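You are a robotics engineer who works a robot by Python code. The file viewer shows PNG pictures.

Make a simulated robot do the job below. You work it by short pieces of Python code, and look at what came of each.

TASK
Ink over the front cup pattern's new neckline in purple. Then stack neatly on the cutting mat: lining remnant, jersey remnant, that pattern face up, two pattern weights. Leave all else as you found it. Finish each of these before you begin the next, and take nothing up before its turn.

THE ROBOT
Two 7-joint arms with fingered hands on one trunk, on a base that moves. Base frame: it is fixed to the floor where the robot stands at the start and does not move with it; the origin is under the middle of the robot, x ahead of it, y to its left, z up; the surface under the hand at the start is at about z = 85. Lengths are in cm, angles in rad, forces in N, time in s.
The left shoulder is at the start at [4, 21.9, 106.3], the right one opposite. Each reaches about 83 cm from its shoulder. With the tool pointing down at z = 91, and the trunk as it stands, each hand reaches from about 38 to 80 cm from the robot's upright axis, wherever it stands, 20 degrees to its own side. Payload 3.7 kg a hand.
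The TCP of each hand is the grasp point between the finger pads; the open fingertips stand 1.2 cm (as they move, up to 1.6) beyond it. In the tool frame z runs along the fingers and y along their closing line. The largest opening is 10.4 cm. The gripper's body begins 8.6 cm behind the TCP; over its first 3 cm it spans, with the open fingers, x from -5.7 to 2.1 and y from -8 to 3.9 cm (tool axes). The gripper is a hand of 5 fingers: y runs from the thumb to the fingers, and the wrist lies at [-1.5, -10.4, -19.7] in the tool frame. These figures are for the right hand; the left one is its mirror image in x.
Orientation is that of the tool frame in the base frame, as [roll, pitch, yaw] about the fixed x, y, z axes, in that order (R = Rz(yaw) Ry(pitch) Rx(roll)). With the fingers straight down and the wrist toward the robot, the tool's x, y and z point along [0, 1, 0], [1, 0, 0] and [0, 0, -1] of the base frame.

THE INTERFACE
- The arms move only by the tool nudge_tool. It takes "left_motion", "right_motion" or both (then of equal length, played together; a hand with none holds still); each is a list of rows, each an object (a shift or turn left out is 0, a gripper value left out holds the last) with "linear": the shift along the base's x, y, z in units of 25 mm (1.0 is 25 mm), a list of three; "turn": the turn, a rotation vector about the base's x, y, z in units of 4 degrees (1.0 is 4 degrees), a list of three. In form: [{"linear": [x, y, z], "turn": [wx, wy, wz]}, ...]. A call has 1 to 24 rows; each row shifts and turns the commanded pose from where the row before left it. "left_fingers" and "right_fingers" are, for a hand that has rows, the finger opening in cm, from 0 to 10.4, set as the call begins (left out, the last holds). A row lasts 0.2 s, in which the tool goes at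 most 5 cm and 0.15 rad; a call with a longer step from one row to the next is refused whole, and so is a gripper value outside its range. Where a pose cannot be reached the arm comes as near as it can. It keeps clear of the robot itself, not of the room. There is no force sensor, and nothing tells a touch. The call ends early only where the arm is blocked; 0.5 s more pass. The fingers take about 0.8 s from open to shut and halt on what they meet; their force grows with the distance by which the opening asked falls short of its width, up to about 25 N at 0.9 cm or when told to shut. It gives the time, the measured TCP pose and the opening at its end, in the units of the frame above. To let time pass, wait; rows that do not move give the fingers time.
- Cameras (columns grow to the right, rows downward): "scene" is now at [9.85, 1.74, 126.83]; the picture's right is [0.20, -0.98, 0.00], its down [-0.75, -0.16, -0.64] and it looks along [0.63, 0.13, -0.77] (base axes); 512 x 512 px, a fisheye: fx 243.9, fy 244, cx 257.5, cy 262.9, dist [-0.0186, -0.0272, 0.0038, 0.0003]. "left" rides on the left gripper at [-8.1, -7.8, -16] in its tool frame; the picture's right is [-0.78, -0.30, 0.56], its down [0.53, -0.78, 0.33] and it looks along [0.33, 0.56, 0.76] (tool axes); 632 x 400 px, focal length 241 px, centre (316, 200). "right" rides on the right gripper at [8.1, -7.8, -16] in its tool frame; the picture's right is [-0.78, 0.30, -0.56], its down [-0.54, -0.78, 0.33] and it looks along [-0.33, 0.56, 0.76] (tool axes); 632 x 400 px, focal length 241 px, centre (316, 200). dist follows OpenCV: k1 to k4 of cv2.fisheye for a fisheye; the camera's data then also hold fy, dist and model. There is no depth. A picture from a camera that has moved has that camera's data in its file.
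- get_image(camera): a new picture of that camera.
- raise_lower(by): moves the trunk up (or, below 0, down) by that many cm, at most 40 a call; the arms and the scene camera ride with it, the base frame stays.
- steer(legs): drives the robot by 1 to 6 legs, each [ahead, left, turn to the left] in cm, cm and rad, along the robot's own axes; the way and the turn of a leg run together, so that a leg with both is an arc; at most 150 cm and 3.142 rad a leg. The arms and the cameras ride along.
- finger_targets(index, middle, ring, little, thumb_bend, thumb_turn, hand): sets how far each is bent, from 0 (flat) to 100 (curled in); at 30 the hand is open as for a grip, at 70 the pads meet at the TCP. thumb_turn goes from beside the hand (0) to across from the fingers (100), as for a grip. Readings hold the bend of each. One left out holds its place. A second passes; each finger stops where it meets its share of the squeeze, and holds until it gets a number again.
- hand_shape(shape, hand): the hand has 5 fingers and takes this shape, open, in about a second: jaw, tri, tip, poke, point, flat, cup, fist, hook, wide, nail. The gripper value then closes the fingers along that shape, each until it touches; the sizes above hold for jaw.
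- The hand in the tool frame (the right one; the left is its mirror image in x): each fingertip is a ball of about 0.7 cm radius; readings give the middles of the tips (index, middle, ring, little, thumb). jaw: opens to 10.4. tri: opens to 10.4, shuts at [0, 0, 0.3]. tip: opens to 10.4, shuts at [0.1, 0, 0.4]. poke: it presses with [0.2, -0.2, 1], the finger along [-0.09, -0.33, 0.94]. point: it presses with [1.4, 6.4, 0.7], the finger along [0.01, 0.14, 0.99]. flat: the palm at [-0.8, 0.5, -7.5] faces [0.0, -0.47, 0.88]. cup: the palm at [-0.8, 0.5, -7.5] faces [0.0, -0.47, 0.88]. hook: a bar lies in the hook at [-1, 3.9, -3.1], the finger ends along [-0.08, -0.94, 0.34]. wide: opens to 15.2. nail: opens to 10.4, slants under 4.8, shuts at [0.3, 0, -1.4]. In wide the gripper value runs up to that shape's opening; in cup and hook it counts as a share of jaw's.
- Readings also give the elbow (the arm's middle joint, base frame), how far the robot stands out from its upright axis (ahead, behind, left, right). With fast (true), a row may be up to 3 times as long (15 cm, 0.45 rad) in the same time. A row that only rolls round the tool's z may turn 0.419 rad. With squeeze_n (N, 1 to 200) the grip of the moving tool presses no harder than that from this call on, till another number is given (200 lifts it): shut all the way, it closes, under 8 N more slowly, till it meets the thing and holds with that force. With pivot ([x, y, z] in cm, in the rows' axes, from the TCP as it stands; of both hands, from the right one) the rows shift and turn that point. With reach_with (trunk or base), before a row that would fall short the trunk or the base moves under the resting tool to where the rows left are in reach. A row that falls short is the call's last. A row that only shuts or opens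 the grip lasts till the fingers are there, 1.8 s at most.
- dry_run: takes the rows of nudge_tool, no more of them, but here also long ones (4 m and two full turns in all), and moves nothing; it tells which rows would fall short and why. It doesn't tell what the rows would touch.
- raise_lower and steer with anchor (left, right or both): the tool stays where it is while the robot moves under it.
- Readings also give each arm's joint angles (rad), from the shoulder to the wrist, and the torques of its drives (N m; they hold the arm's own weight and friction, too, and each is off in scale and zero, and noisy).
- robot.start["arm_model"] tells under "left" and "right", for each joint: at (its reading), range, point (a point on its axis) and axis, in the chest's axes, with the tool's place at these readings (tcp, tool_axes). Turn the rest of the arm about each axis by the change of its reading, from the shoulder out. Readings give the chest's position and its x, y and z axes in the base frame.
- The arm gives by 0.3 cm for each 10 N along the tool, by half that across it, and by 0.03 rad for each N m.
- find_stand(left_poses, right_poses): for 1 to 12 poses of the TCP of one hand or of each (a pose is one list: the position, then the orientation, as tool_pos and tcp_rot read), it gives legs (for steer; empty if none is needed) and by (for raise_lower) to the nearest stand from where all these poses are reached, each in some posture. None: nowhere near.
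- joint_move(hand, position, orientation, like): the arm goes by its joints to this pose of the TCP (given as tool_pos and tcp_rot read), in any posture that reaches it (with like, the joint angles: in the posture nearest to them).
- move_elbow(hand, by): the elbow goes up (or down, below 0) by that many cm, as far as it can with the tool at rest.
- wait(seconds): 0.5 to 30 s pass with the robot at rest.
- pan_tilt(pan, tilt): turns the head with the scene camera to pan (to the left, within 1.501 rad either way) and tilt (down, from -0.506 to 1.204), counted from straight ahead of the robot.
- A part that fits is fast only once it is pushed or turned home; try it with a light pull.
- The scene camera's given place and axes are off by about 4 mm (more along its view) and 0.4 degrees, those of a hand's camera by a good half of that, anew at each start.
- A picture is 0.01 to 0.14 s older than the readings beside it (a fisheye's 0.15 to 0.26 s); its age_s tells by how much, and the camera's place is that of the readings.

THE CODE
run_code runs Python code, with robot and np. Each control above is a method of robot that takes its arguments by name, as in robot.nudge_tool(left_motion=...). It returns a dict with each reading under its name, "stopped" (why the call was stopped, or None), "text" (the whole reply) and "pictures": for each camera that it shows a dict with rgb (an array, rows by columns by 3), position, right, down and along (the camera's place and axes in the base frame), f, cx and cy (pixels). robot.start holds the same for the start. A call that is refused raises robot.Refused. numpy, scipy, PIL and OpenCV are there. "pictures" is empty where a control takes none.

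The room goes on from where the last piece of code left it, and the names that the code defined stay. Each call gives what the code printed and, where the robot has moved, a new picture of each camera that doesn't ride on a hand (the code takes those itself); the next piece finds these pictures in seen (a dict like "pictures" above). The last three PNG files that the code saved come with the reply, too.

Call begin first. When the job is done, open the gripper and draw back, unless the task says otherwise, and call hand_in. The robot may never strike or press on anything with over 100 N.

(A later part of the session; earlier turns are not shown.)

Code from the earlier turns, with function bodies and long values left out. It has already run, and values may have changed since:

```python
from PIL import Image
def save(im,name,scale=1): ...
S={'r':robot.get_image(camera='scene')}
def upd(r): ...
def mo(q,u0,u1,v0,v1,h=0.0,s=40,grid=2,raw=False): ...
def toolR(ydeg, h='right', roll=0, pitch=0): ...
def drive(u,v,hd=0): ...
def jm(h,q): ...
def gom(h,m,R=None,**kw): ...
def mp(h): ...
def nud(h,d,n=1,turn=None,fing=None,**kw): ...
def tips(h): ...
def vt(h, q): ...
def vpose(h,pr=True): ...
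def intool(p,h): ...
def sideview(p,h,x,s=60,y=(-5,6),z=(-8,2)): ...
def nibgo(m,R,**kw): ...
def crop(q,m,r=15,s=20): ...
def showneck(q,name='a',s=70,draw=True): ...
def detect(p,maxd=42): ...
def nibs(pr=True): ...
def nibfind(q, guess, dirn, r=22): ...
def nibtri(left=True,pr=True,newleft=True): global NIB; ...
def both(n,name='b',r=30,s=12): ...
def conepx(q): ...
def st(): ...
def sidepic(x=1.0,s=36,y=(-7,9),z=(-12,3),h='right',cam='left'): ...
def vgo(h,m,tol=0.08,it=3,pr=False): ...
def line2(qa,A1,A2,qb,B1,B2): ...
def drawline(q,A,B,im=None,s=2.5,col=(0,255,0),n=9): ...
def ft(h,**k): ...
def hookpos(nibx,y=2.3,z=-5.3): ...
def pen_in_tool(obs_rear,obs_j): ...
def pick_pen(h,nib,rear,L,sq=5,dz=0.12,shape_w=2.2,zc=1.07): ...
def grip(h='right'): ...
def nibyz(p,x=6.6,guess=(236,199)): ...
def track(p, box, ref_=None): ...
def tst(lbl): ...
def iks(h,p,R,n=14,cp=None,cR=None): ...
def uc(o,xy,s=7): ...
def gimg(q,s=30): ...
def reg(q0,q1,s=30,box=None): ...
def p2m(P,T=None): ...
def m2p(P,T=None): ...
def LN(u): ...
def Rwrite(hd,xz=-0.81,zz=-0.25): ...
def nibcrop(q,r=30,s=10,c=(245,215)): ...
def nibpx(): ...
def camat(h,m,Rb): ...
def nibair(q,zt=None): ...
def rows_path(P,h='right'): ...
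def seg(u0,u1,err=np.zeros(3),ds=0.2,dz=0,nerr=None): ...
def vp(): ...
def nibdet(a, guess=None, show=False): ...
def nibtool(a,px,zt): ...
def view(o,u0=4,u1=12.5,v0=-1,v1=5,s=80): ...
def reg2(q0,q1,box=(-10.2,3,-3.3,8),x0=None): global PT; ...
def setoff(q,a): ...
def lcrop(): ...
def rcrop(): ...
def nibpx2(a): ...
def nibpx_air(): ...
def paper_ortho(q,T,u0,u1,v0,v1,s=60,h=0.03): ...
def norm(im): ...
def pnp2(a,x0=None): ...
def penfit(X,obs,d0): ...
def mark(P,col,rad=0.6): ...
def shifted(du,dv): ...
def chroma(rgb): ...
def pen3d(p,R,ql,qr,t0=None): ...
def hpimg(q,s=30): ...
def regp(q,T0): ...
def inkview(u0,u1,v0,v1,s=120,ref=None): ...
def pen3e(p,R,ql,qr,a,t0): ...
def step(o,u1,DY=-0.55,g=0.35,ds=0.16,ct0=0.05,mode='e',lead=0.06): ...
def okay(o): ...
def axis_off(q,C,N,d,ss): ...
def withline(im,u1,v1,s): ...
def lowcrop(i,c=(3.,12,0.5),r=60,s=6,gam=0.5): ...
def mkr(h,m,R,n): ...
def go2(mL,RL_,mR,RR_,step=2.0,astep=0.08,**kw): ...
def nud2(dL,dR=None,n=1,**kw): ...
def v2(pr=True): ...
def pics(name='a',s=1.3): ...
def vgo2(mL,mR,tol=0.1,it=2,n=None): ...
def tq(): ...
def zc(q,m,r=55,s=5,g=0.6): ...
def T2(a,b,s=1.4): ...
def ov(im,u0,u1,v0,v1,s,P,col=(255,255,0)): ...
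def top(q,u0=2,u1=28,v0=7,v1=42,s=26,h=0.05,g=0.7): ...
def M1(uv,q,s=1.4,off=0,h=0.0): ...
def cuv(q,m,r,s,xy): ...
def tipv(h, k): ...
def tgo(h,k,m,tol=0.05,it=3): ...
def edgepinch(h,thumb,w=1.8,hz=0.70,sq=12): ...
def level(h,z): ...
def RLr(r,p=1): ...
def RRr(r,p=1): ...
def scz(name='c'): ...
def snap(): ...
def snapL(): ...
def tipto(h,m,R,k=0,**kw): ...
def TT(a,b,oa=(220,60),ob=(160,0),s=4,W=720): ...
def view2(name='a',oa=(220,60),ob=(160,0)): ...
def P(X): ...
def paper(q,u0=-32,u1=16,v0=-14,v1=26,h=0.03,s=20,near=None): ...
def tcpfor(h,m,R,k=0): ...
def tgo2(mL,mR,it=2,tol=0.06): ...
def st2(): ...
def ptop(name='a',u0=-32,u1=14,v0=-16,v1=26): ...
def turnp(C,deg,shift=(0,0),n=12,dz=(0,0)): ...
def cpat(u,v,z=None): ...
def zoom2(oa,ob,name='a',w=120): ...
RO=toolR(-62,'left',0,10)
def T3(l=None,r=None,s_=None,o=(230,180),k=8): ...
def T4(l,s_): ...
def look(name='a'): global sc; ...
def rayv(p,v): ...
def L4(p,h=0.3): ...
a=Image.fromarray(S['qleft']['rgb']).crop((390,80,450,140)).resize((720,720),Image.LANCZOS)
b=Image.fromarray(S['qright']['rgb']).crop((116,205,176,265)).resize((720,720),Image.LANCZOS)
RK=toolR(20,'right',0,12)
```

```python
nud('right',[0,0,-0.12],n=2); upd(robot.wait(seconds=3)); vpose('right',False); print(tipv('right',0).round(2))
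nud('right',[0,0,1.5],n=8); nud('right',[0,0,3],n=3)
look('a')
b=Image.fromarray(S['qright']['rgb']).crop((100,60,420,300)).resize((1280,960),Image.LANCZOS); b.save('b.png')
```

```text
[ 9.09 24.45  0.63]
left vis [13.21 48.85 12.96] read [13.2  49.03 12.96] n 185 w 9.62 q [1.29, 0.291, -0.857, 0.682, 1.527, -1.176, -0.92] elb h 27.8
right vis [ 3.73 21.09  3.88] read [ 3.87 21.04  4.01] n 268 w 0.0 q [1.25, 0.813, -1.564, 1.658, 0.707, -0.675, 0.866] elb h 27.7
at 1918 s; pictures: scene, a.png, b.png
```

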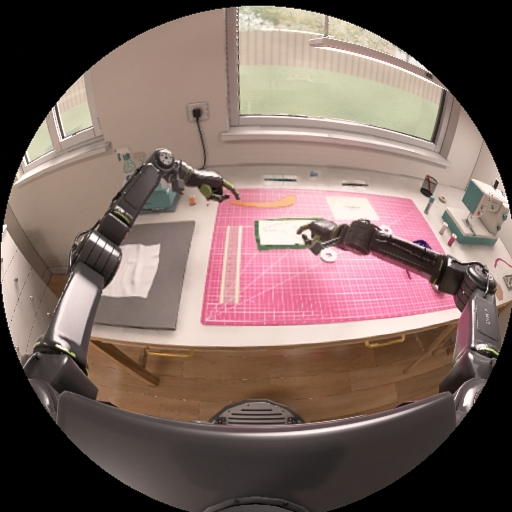

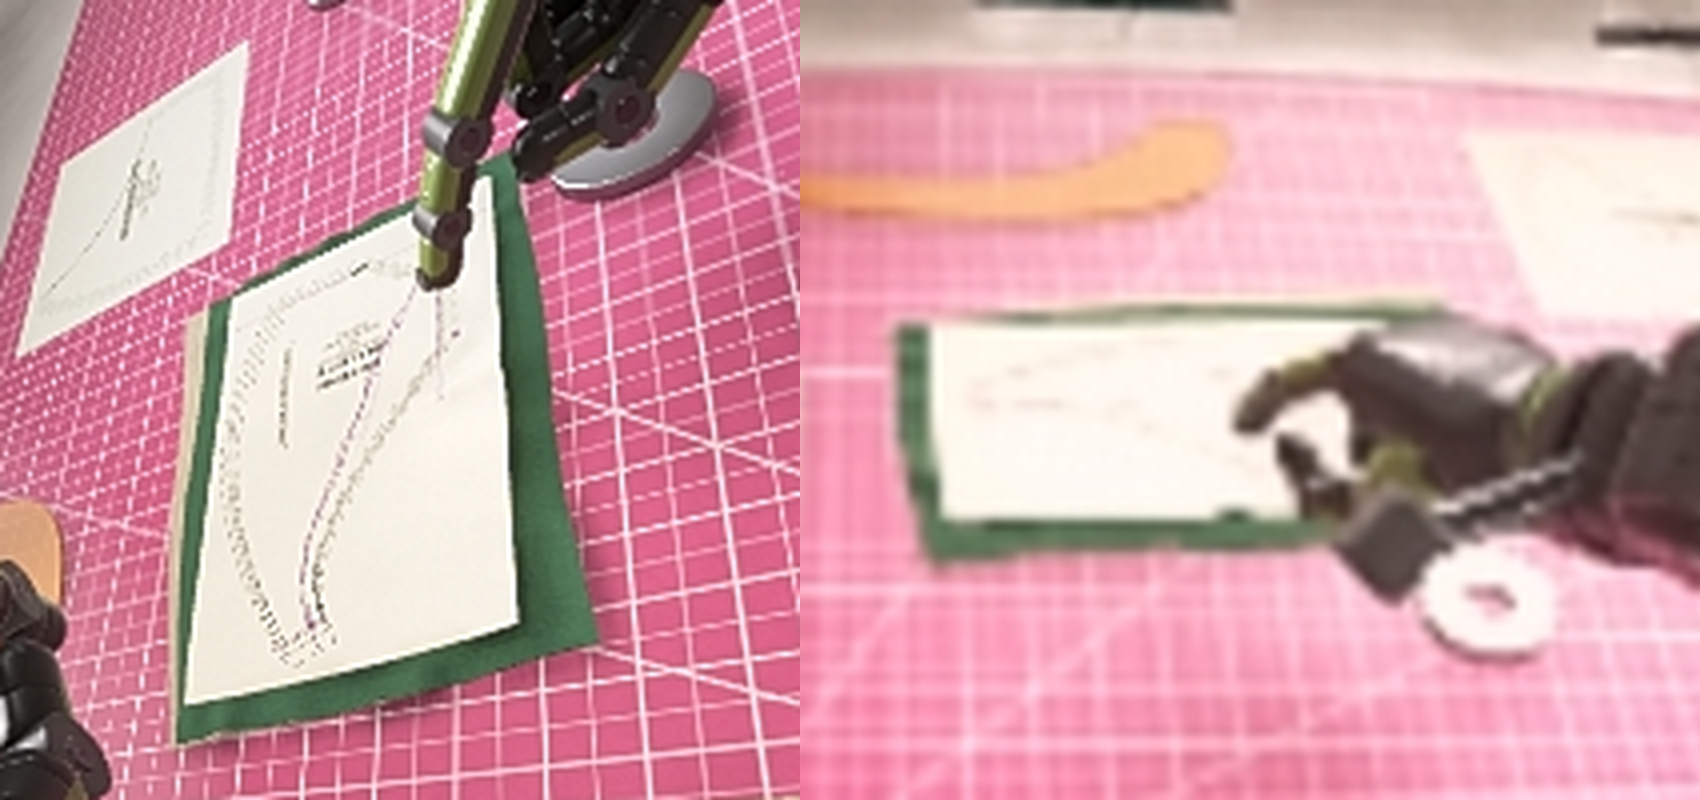

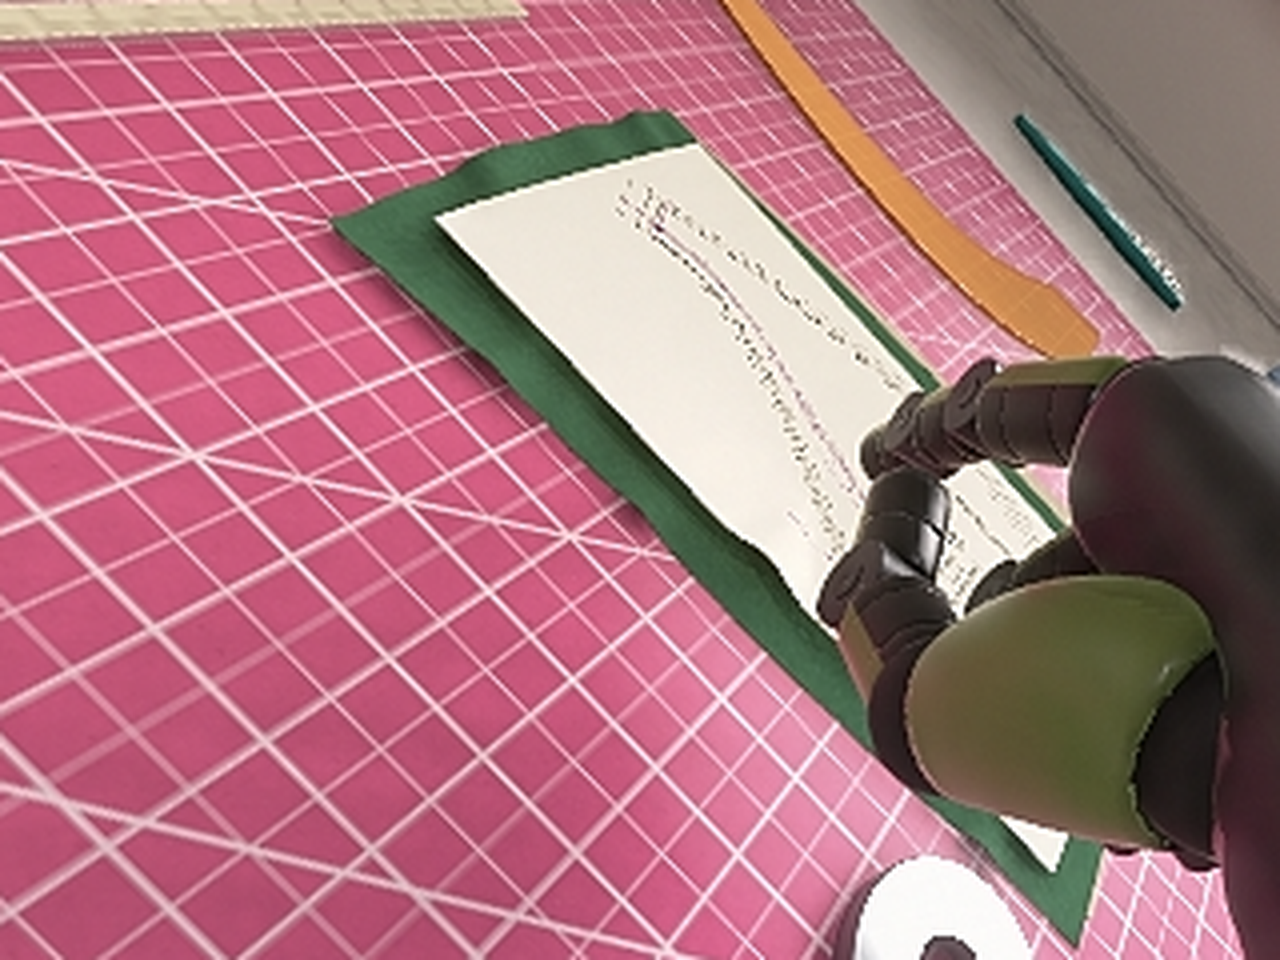

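```python
tgo('right',0,[8.75,24.45,1.7],it=2); tgo('right',0,[8.75,24.45,0.9],it=2)
for i in range(4):
    nud('right',[0,0,-0.13],n=2); vpose('right',False); print(tipv('right',0).round(2),S['r']['right_fingertips'][0],S['r']['right_joint torques'])
    if tipv('right',0)[2]<0.62: break
upd(robot.wait(seconds=2))
nud('right',[0,0,1.5],n=8); nud('right',[0,0,3],n=3)
tipto('right',[19,12,11],toolR(30,'right',0,0))
v2(); pics('b',1.4)
save(np.hstack([top(S['qright'],h=0.3,g=1),top(S['qleft'],h=0.3,g=1)]),'a',1)
```

```text
right tip 0 [ 8.85 24.44  1.67] others [[5.23, 23.5, 3.7]]
right tip 0 [ 8.78 24.4   1.01] others [[5.16, 23.47, 3.04]]
[ 8.77 24.46  0.86] [1.42, 6.31, 0.02] [11.43, 0.38, 6.77, -0.2, -0.71, 0.51, -0.03]
[ 8.8  24.43  0.84] [1.42, 6.31, 0.02] [11.4, 1.48, 6.69, -0.34, -0.61, 0.42, -0.14]
[ 8.81 24.46  0.69] [1.42, 6.31, 0.02] [11.46, 0.43, 6.49, -0.36, -0.64, 0.42, -0.06]
[ 8.83 24.42  0.61] [1.42, 6.31, 0.02] [11.16, 1.37, 6.36, -0.22, -0.72, 0.42, -0.18]
left vis [13.22 48.84 12.94] read [13.21 49.02 12.93] n 186 w 9.62 q [1.29, 0.295, -0.859, 0.689, 1.527, -1.178, -0.916] elb h 27.2
right vis [14.36  7.68 11.14] read [14.38  7.64 11.17] n 306 w 0.0 q [1.475, 0.553, -1.47, 0.644, 1.798, -0.96, -0.553] elb h 32.2
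at 1931 s; pictures: scene, b.png, a.png
```

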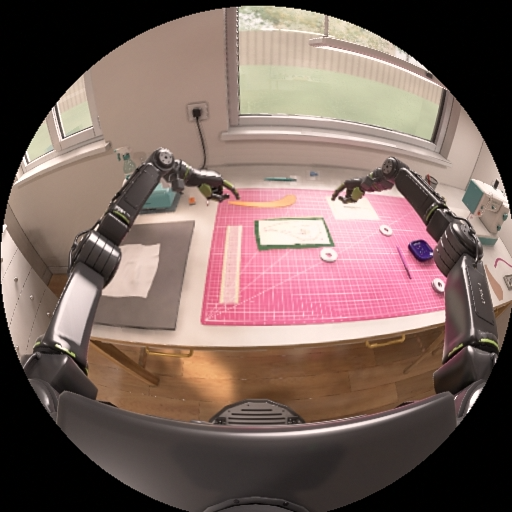

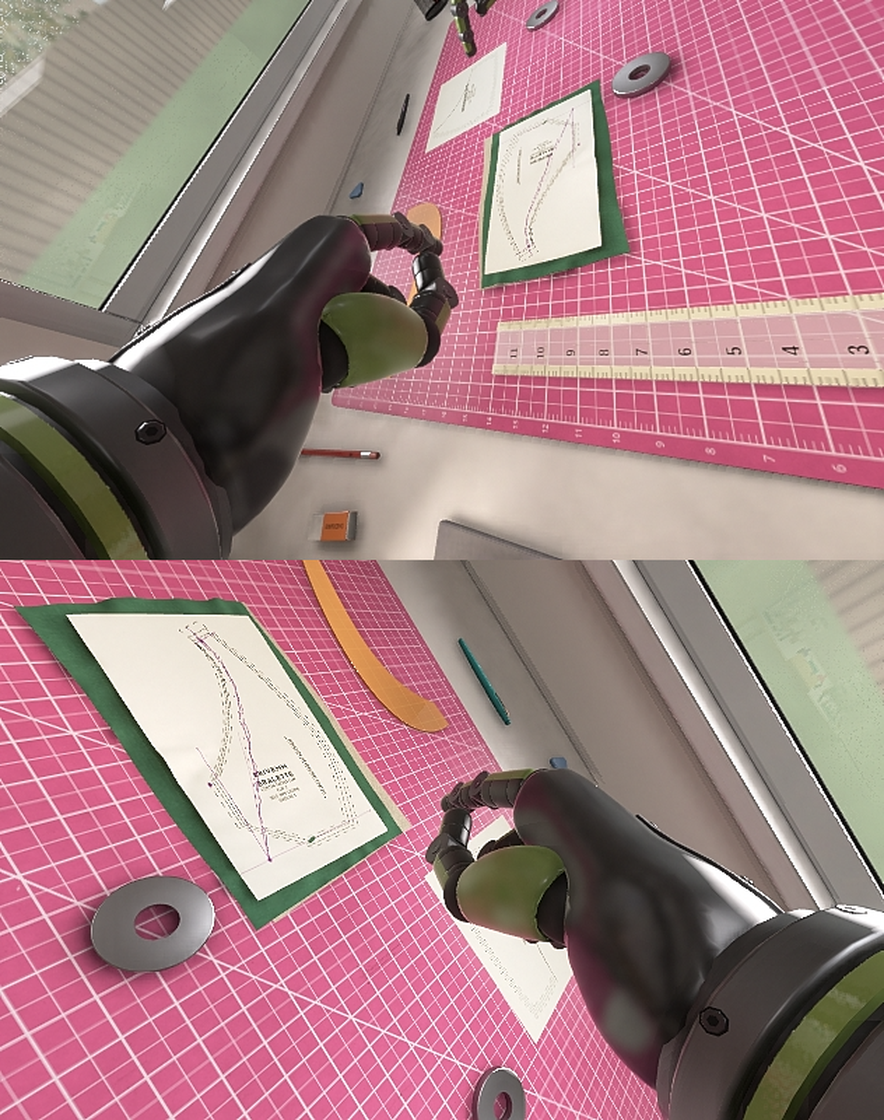

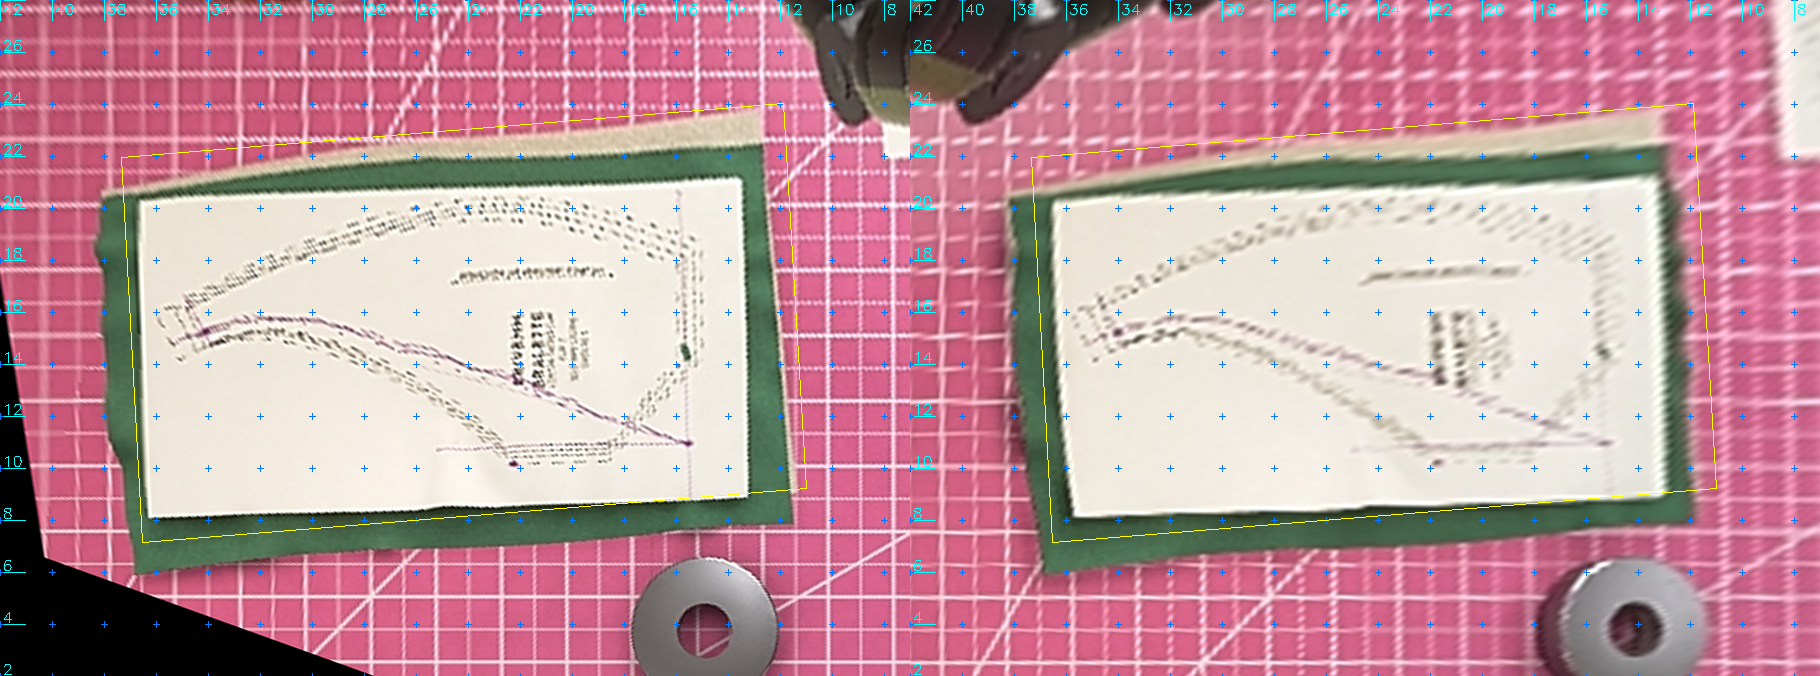

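```python
tipto('left',[4,56,16],RO); tipto('right',[4,22,14],toolR(45,'right',0,0))
drive(-47,25,0)
upd(robot.hand_shape(shape='tri',hand='right'))
RW=toolR(75,'right',0,0)
gom('right',[3.8,14.8,9],RW,fing=6.8)
tipto('left',[12,40,12],toolR(-62,'left',0,15))
print(S['r']['right_fingertips']); v2(); pics('b',1.4)
save(np.hstack([np.array(mo(S['q'+h],-2,10,8,22,0.65,s=50,grid=1)) for h in ('left','right')]),'a',1)
```

```text
stop None at [-47.1  25.7   0. ] 0.19294635531146692 [15.36, 49.95, 120.24]
right [62.72, 29.2, 94.46] [-3.14, -0.004, 2.672] w 6.72 q [1.433, 0.744, -1.559, 1.585, 1.805, -0.923, -0.581] elb [34.75, 3.02, 116.78] stop None
  err [0.24 0.02 0.02] 0.26
[[0.79, 4.07, 0.42], [-0.89, 4.01, 0.42], [-2.55, -0.75, -5.53], [-3.66, -0.84, -6.18], [0.1, -4.19, 0.36]]
left vis [10.32 45.96 10.4 ] read [10.44 46.21 10.3 ] n 203 w 9.62 q [0.923, 0.777, -0.752, 1.384, 1.684, -1.098, -0.812] elb h 21.8
right vis [ 3.88 14.85  9.  ] read [ 4.04 14.9   9.01] n 419 w 6.72 q [1.433, 0.742, -1.56, 1.585, 1.805, -0.923, -0.581] elb h 31.6
at 1943 s; pictures: scene, b.png, a.png
```

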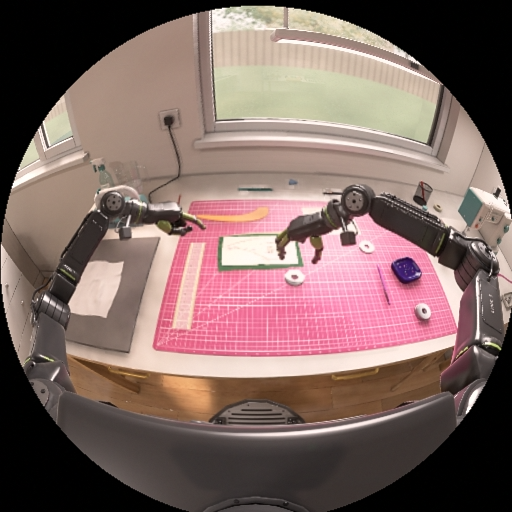

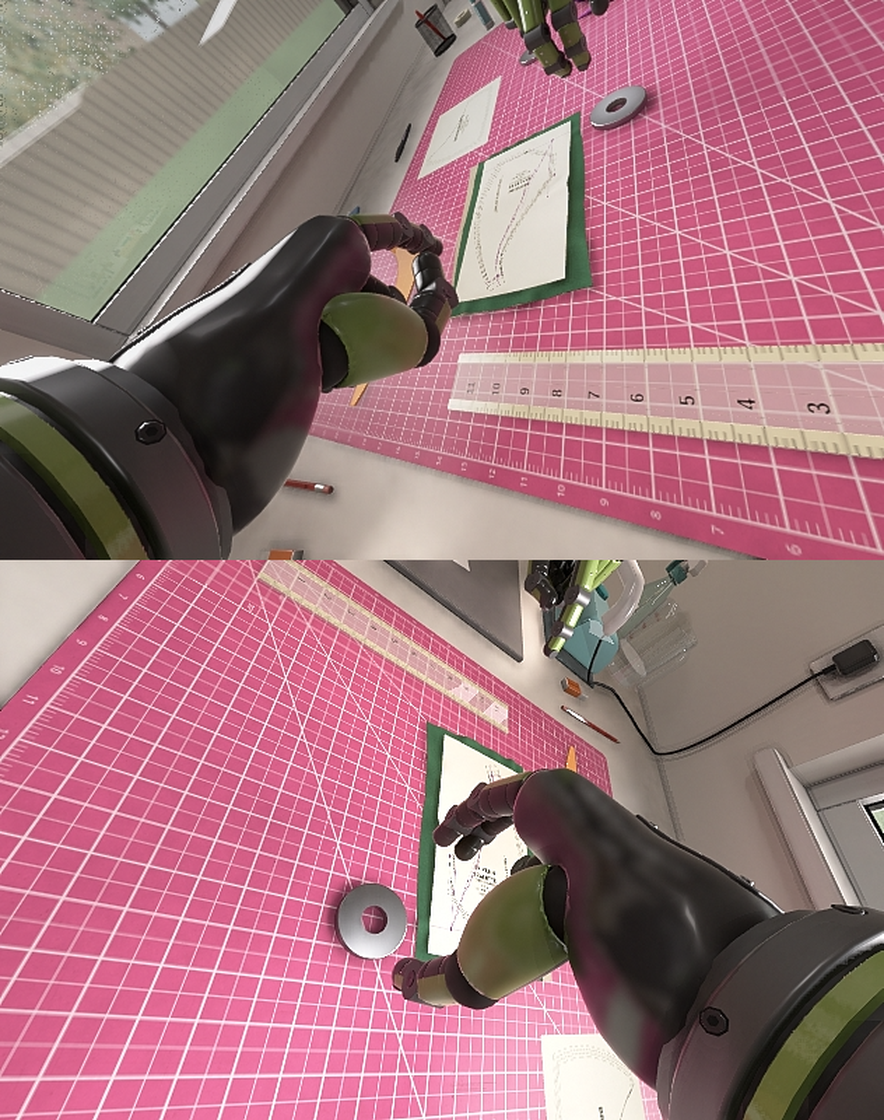

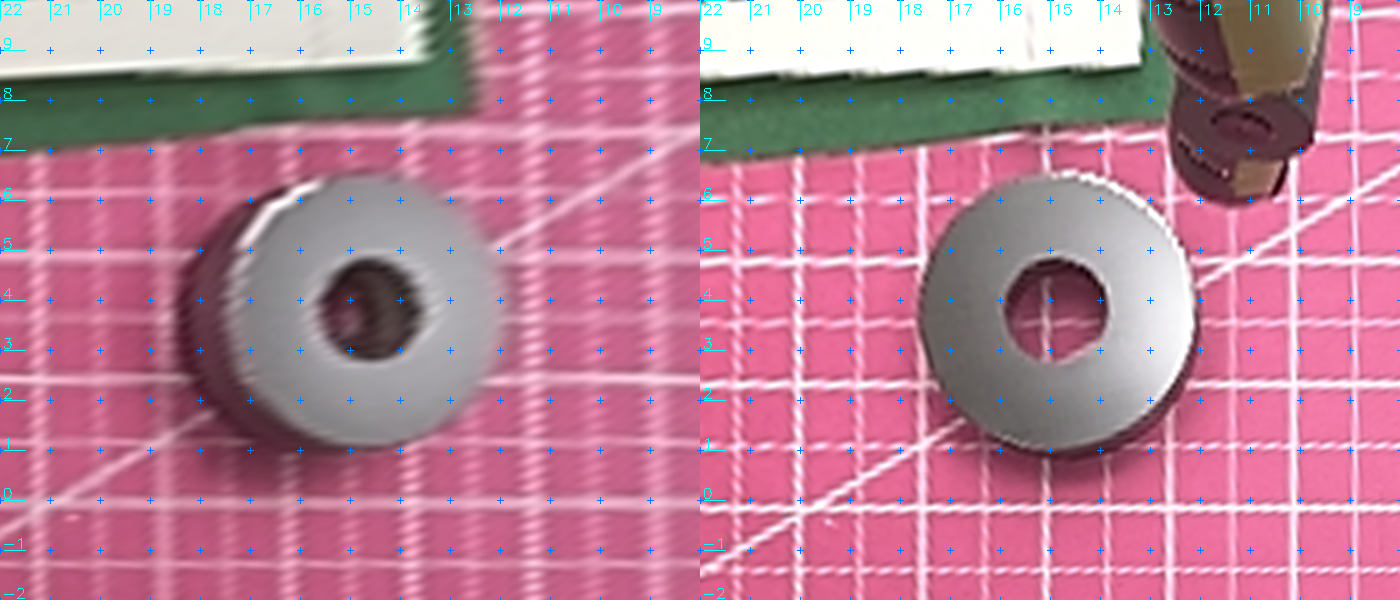

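```python
vgo('right',[3.8,14.9,3.0],it=2)
vgo('right',[3.8,14.9,1.12],it=3,tol=0.06)
print([tipv('right',k).round(2).tolist() for k in (0,1,4)])
v2(False); zoom2((390,20),(240,180),w=130)
```

```text
vis [ 3.728 14.886  2.969] n 357 read [ 3.97 14.89  2.95] rot [ 0.04 -0.07  0.07]
vis [ 3.734 14.946  1.123] n 314 read [ 3.86 15.    1.08] rot [-0.02 -0.06 -0.14]
[[4.04, 19.08, 0.7], [5.65, 18.58, 0.69], [2.67, 10.89, 0.79]]
at 1949 s; pictures: scene, a.png
```

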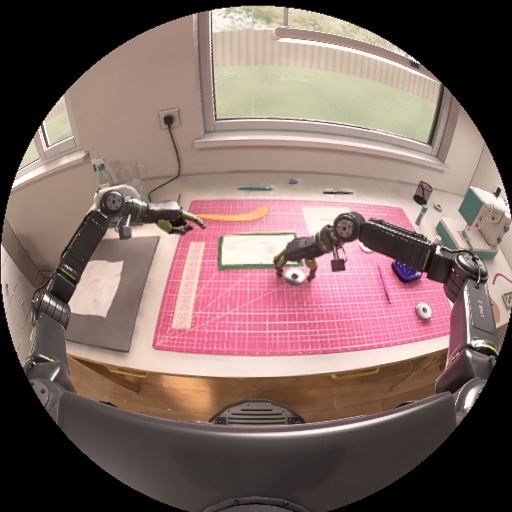

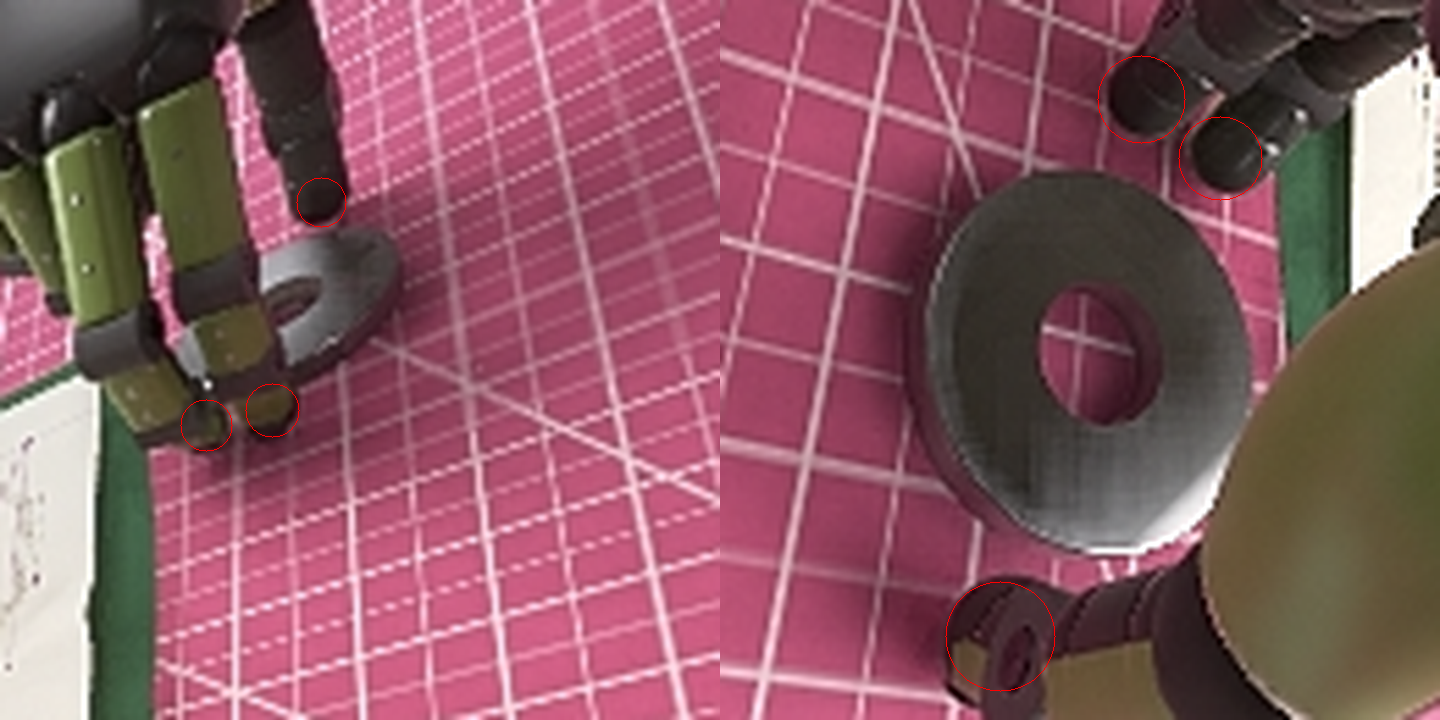

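```python
nud('right',[0.05,-0.03,-0.1],n=2)
nud('right',[0,0,0],n=4,fing=5.9,squeeze_n=10); print(grip())
nud('right',[0,0,0],n=6,fing=4.0,squeeze_n=10); print(grip())
vpose('right',False); print([tipv('right',k).round(2).tolist() for k in (0,1,4)])
nud('right',[0,0,1.5],n=5); print(grip())
v2(False); zoom2((390,20),(240,180),w=130)
```

```text
(6.0, [[0.78, 3.75, 0.53], [-0.94, 3.63, 0.48], [0.0, -3.8, 0.25]])
(4.59, [[0.92, 3.01, 0.43], [-0.9, 3.17, 0.45], [-0.06, -3.04, 0.34]])
[[3.75, 18.05, 0.59], [5.55, 17.73, 0.56], [3.1, 11.96, 0.69]]
(3.72, [[0.72, 2.62, 0.37], [-0.9, 2.62, 0.41], [-0.03, -2.65, 0.33]])
at 1955 s; pictures: scene, a.png
```

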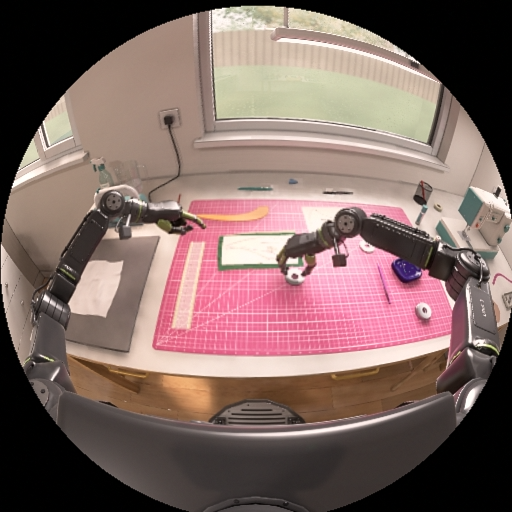

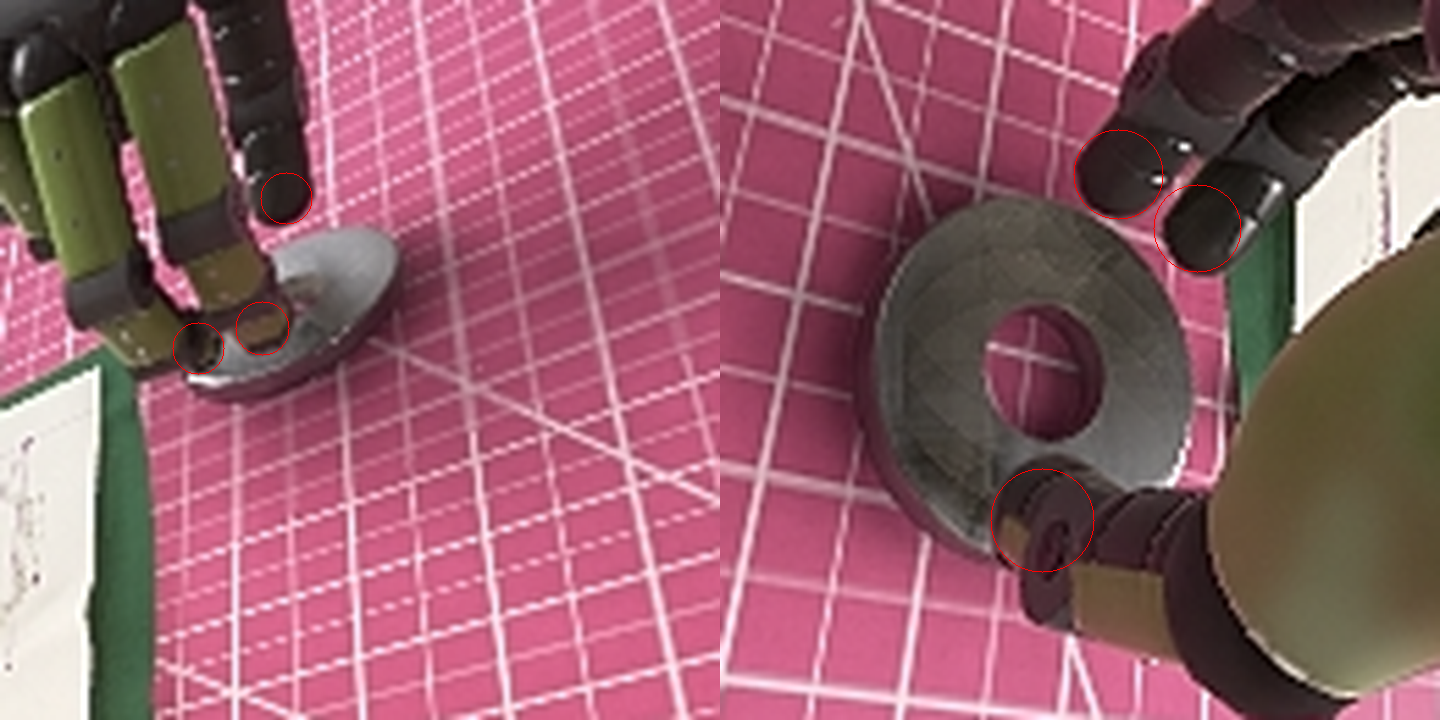

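```python
nud('right',[0,0,0.3],n=4,fing=6.3); print(grip())
RW=toolR(75,'right',0,1.3)
gom('right',mp('right'),RW,quiet=True)
vgo('right',[3.8,14.9,1.15],it=3,tol=0.06)
for i in range(4):
    nud('right',[0,0,-0.12],n=2); vpose('right',False); print([tipv('right',k).round(2).tolist() for k in (0,1,4)],grip(),S['r']['right_joint torques'])
v2(False); zoom2((390,20),(240,180),w=130)
```

```text
(6.24, [[0.83, 3.77, 0.34], [-0.86, 3.88, 0.35], [-0.01, -4.11, 0.25]])
vis [ 3.807 14.94   1.114] n 312 read [ 3.98 14.87  1.08] rot [-0.07  0.03  0.06]
[[3.92, 18.84, 0.86], [5.58, 18.51, 0.86], [2.83, 11.1, 0.65]] (6.26, [[0.83, 3.77, 0.34], [-0.86, 3.88, 0.35], [-0.1, -3.99, 0.34]]) [11.43, -0.46, 5.38, -0.73, 0.31, 0.24, -0.11]
[[3.91, 18.85, 0.83], [5.57, 18.52, 0.83], [2.82, 11.11, 0.64]] (6.24, [[0.83, 3.77, 0.34], [-0.86, 3.88, 0.35], [-0.1, -3.99, 0.34]]) [9.62, 0.73, 4.82, -0.14, 0.59, 0.13, 0.01]
[[3.93, 18.86, 0.81], [5.59, 18.53, 0.81], [2.85, 11.12, 0.63]] (6.2, [[0.83, 3.77, 0.34], [-0.86, 3.88, 0.35], [-0.1, -3.99, 0.34]]) [9.83, -0.03, 4.86, -0.19, 0.6, 0.28, -0.15]
[[3.96, 18.87, 0.84], [5.63, 18.55, 0.84], [2.74, 11.12, 0.72]] (6.41, [[0.83, 3.77, 0.34], [-0.86, 3.88, 0.35], [0.03, -4.04, 0.28]]) [9.36, -0.04, 4.09, -0.64, 0.39, 0.0, -0.03]
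at 1961 s; pictures: scene, a.png
```

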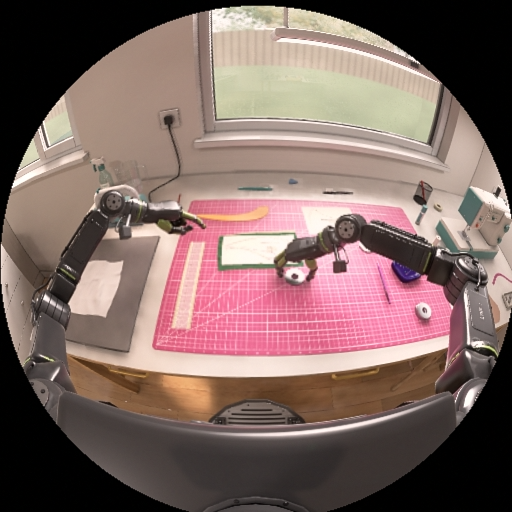

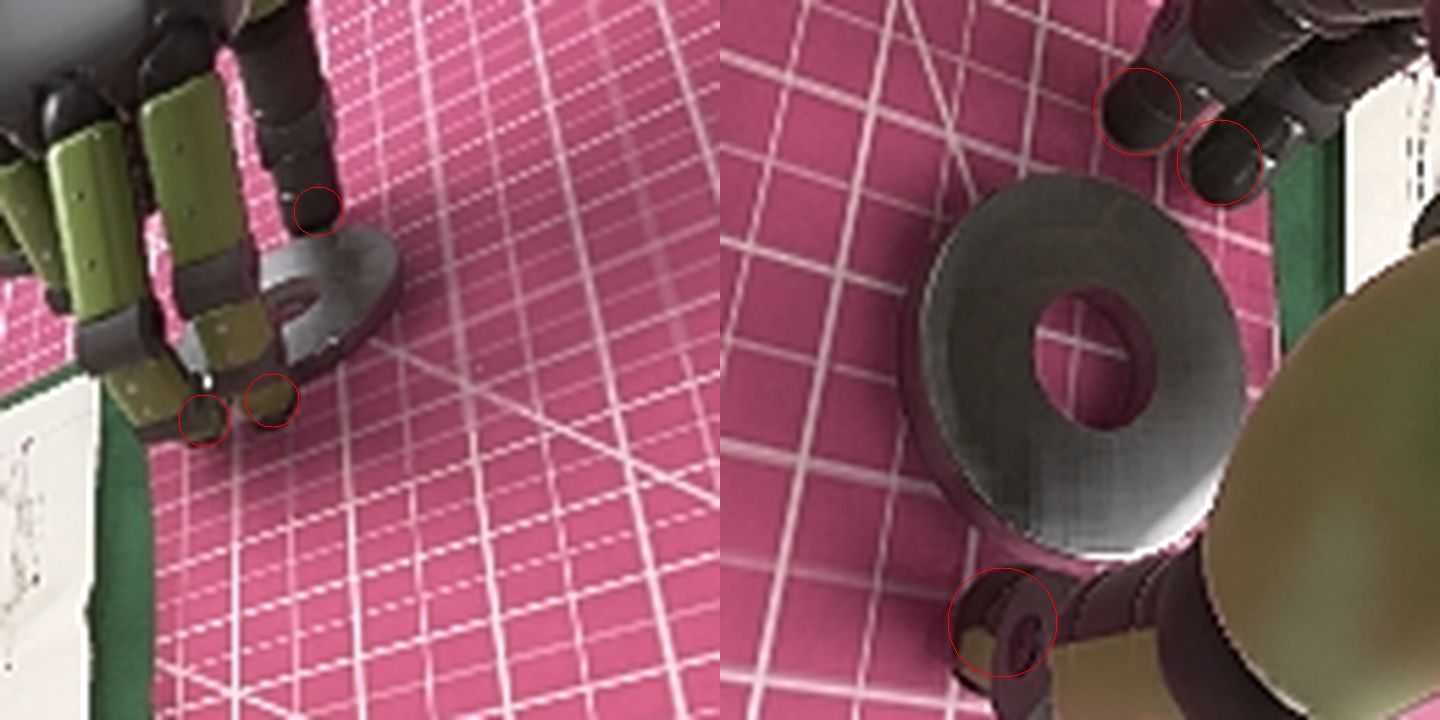

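```python
nud('right',[0,0,0.7],n=3)
RW=toolR(75,'right',0,-0.3)
gom('right',mp('right'),RW,quiet=True)
vgo('right',[3.8,14.9,1.2],it=3,tol=0.06)
for i in range(3):
    nud('right',[0,0,-0.11],n=2); p,_=vpose('right',False); print(p.round(2),[tipv('right',k).round(2).tolist() for k in (0,1,4)],S['r']['right_joint torques'])
nud('right',[0,0,0],n=6,fing=5.6,squeeze_n=4); print(grip())
v2(False); zoom2((390,20),(240,180),w=130,name='a')
nud('right',[0,0,0],n=6,fing=4.9,squeeze_n=4); print(grip())
p,_=vpose('right',False); print(p.round(2),[tipv('right',k).round(2).tolist() for k in (0,1,4)],S['r']['right_joint torques'])
v2(False); zoom2((390,20),(240,180),w=130,name='b')
```

```text
vis [ 3.769 14.788  1.223] n 318 read [ 4.04 14.76  1.28] rot [-0.13  0.01  0.01]
[ 3.78 14.88  1.1 ] [[3.94, 18.74, 0.73], [5.61, 18.41, 0.73], [2.7, 11.11, 0.9]] [11.47, 1.08, 5.82, -0.55, 0.55, 0.53, -0.14]
[ 3.79 14.86  1.1 ] [[3.95, 18.72, 0.74], [5.61, 18.39, 0.73], [2.7, 11.09, 0.89]] [11.91, 0.41, 6.19, -0.88, 0.4, 0.5, -0.15]
[ 3.81 14.92  1.02] [[3.98, 18.78, 0.66], [5.69, 18.31, 0.55], [2.73, 11.15, 0.8]] [10.7, -0.12, 5.55, -1.22, 0.3, 0.28, -0.14]
(5.34, [[0.89, 3.46, 0.42], [-0.9, 3.35, 0.23], [0.05, -3.42, 0.25]])
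(4.85, [[0.88, 3.16, 0.41], [-0.85, 3.12, 0.34], [-0.05, -3.33, 0.3]])
[ 3.85 14.96  1.02] [[3.81, 18.24, 0.61], [5.47, 17.76, 0.68], [3.04, 11.73, 0.73]] [10.92, 0.47, 4.69, -0.55, 0.11, 0.03, -0.15]
at 1968 s; pictures: scene, a.png, b.png
```

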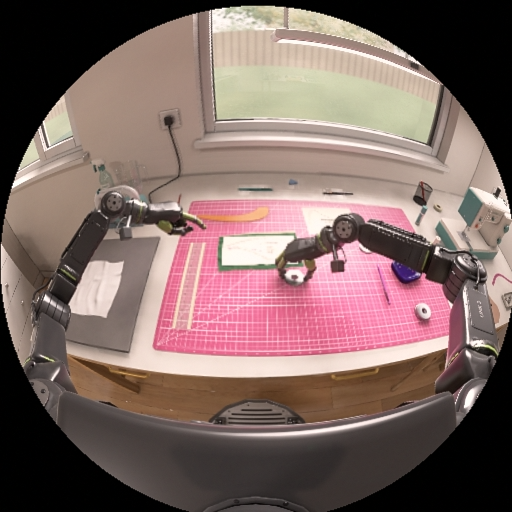

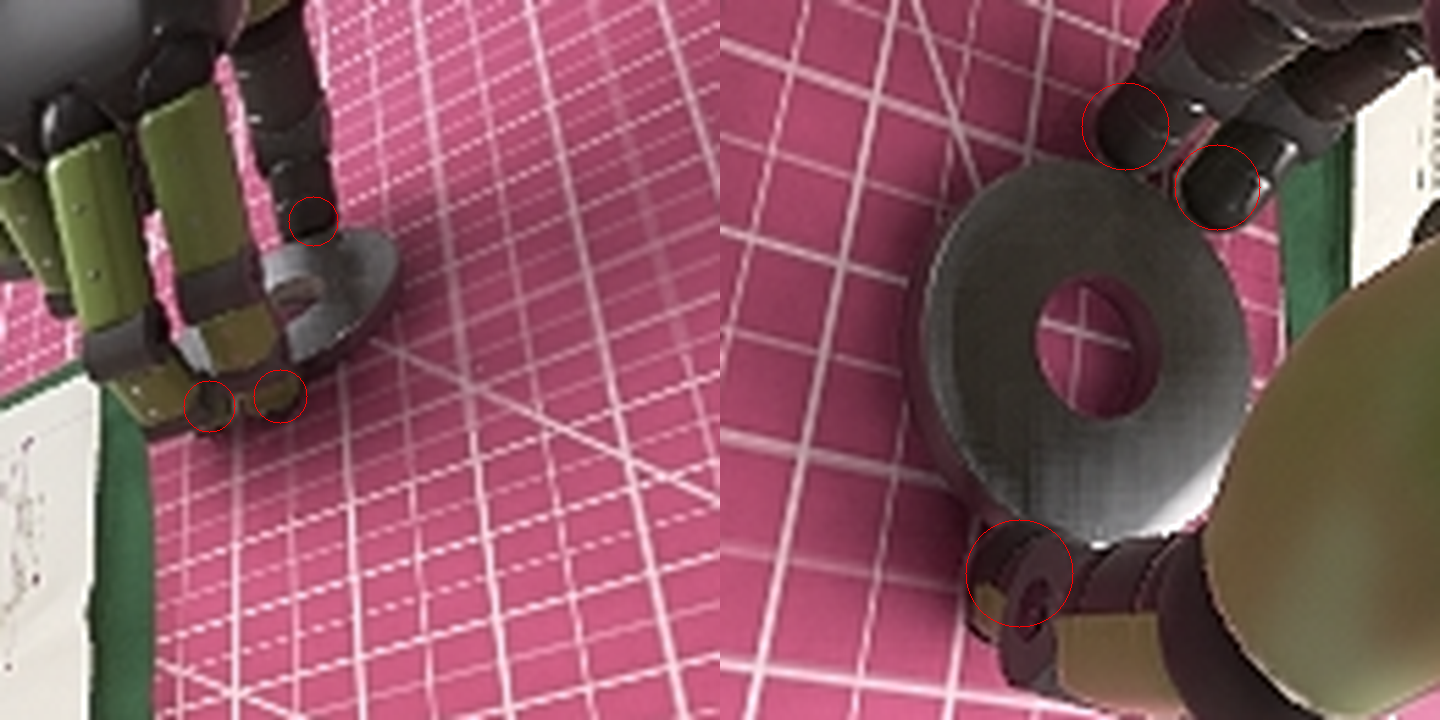

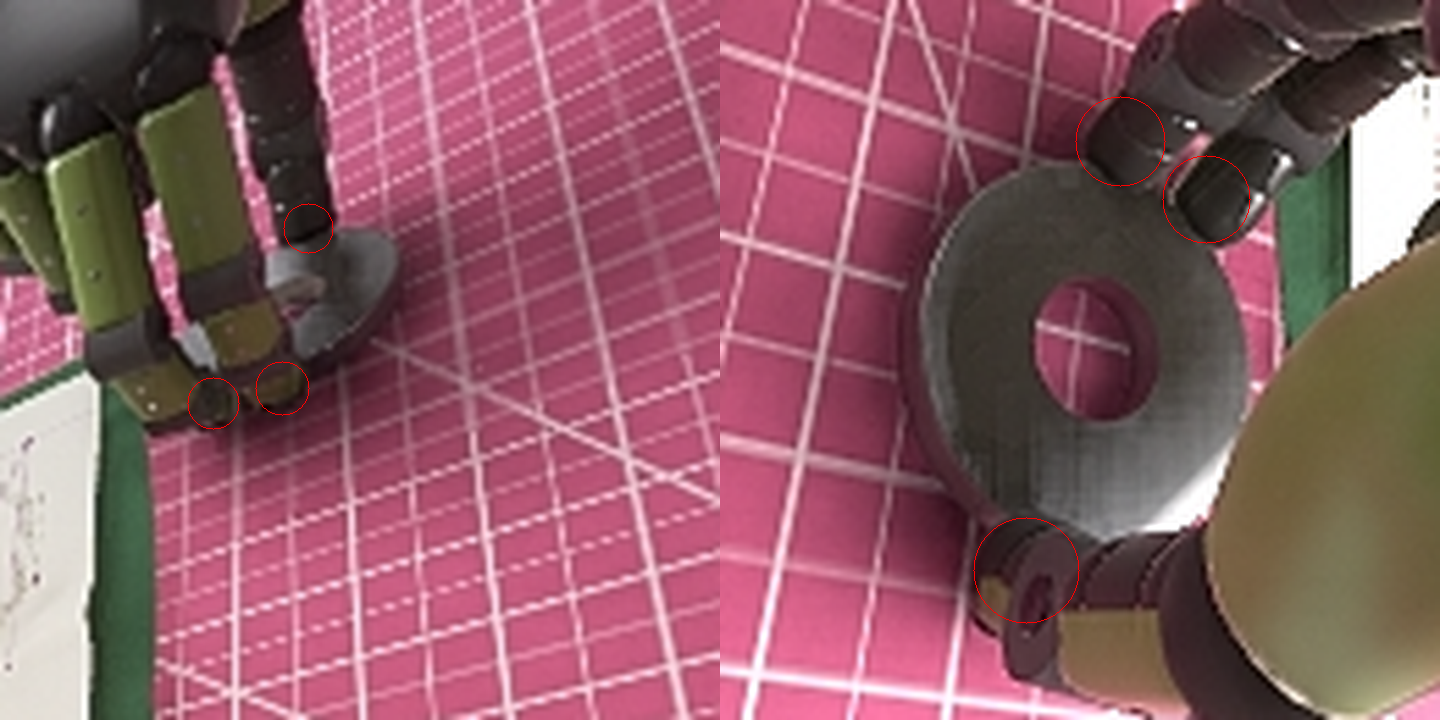

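```python
nud('right',[0,0,-0.05],n=6,fing=0.0,squeeze_n=6); print(grip())
p,_=vpose('right',False); print(p.round(2),[tipv('right',k).round(2).tolist() for k in (0,1,4)],S['r']['right_joint torques'])
v2(False); zoom2((390,20),(240,180),w=130,name='a')
for i in range(3):
    nud('right',[0,0,0.25],n=2); p,_=vpose('right',False); print(p.round(2),grip())
    if grip()[0]<4.3: break
v2(False); zoom2((390,20),(240,180),w=130,name='b')
```

```text
(4.66, [[0.94, 3.02, 0.41], [-0.92, 3.01, 0.38], [0.04, -3.21, 0.34]])
[ 3.81 14.92  1.04] [[3.67, 18.08, 0.62], [5.47, 17.6, 0.66], [2.95, 11.83, 0.7]] [10.27, 0.94, 4.62, -0.89, 0.08, 0.22, -0.21]
[ 3.8  14.85  1.06] (4.66, [[0.94, 3.02, 0.41], [-0.92, 3.01, 0.38], [0.04, -3.21, 0.34]])
[ 3.84 14.76  1.34] (4.52, [[0.71, 2.87, 0.39], [-0.94, 2.85, 0.27], [-0.03, -3.12, 0.25]])
[ 3.86 14.88  1.6 ] (4.06, [[0.88, 2.67, 0.42], [-0.9, 2.67, 0.36], [-0.05, -2.63, 0.26]])
at 1973 s; pictures: scene, a.png, b.png
```

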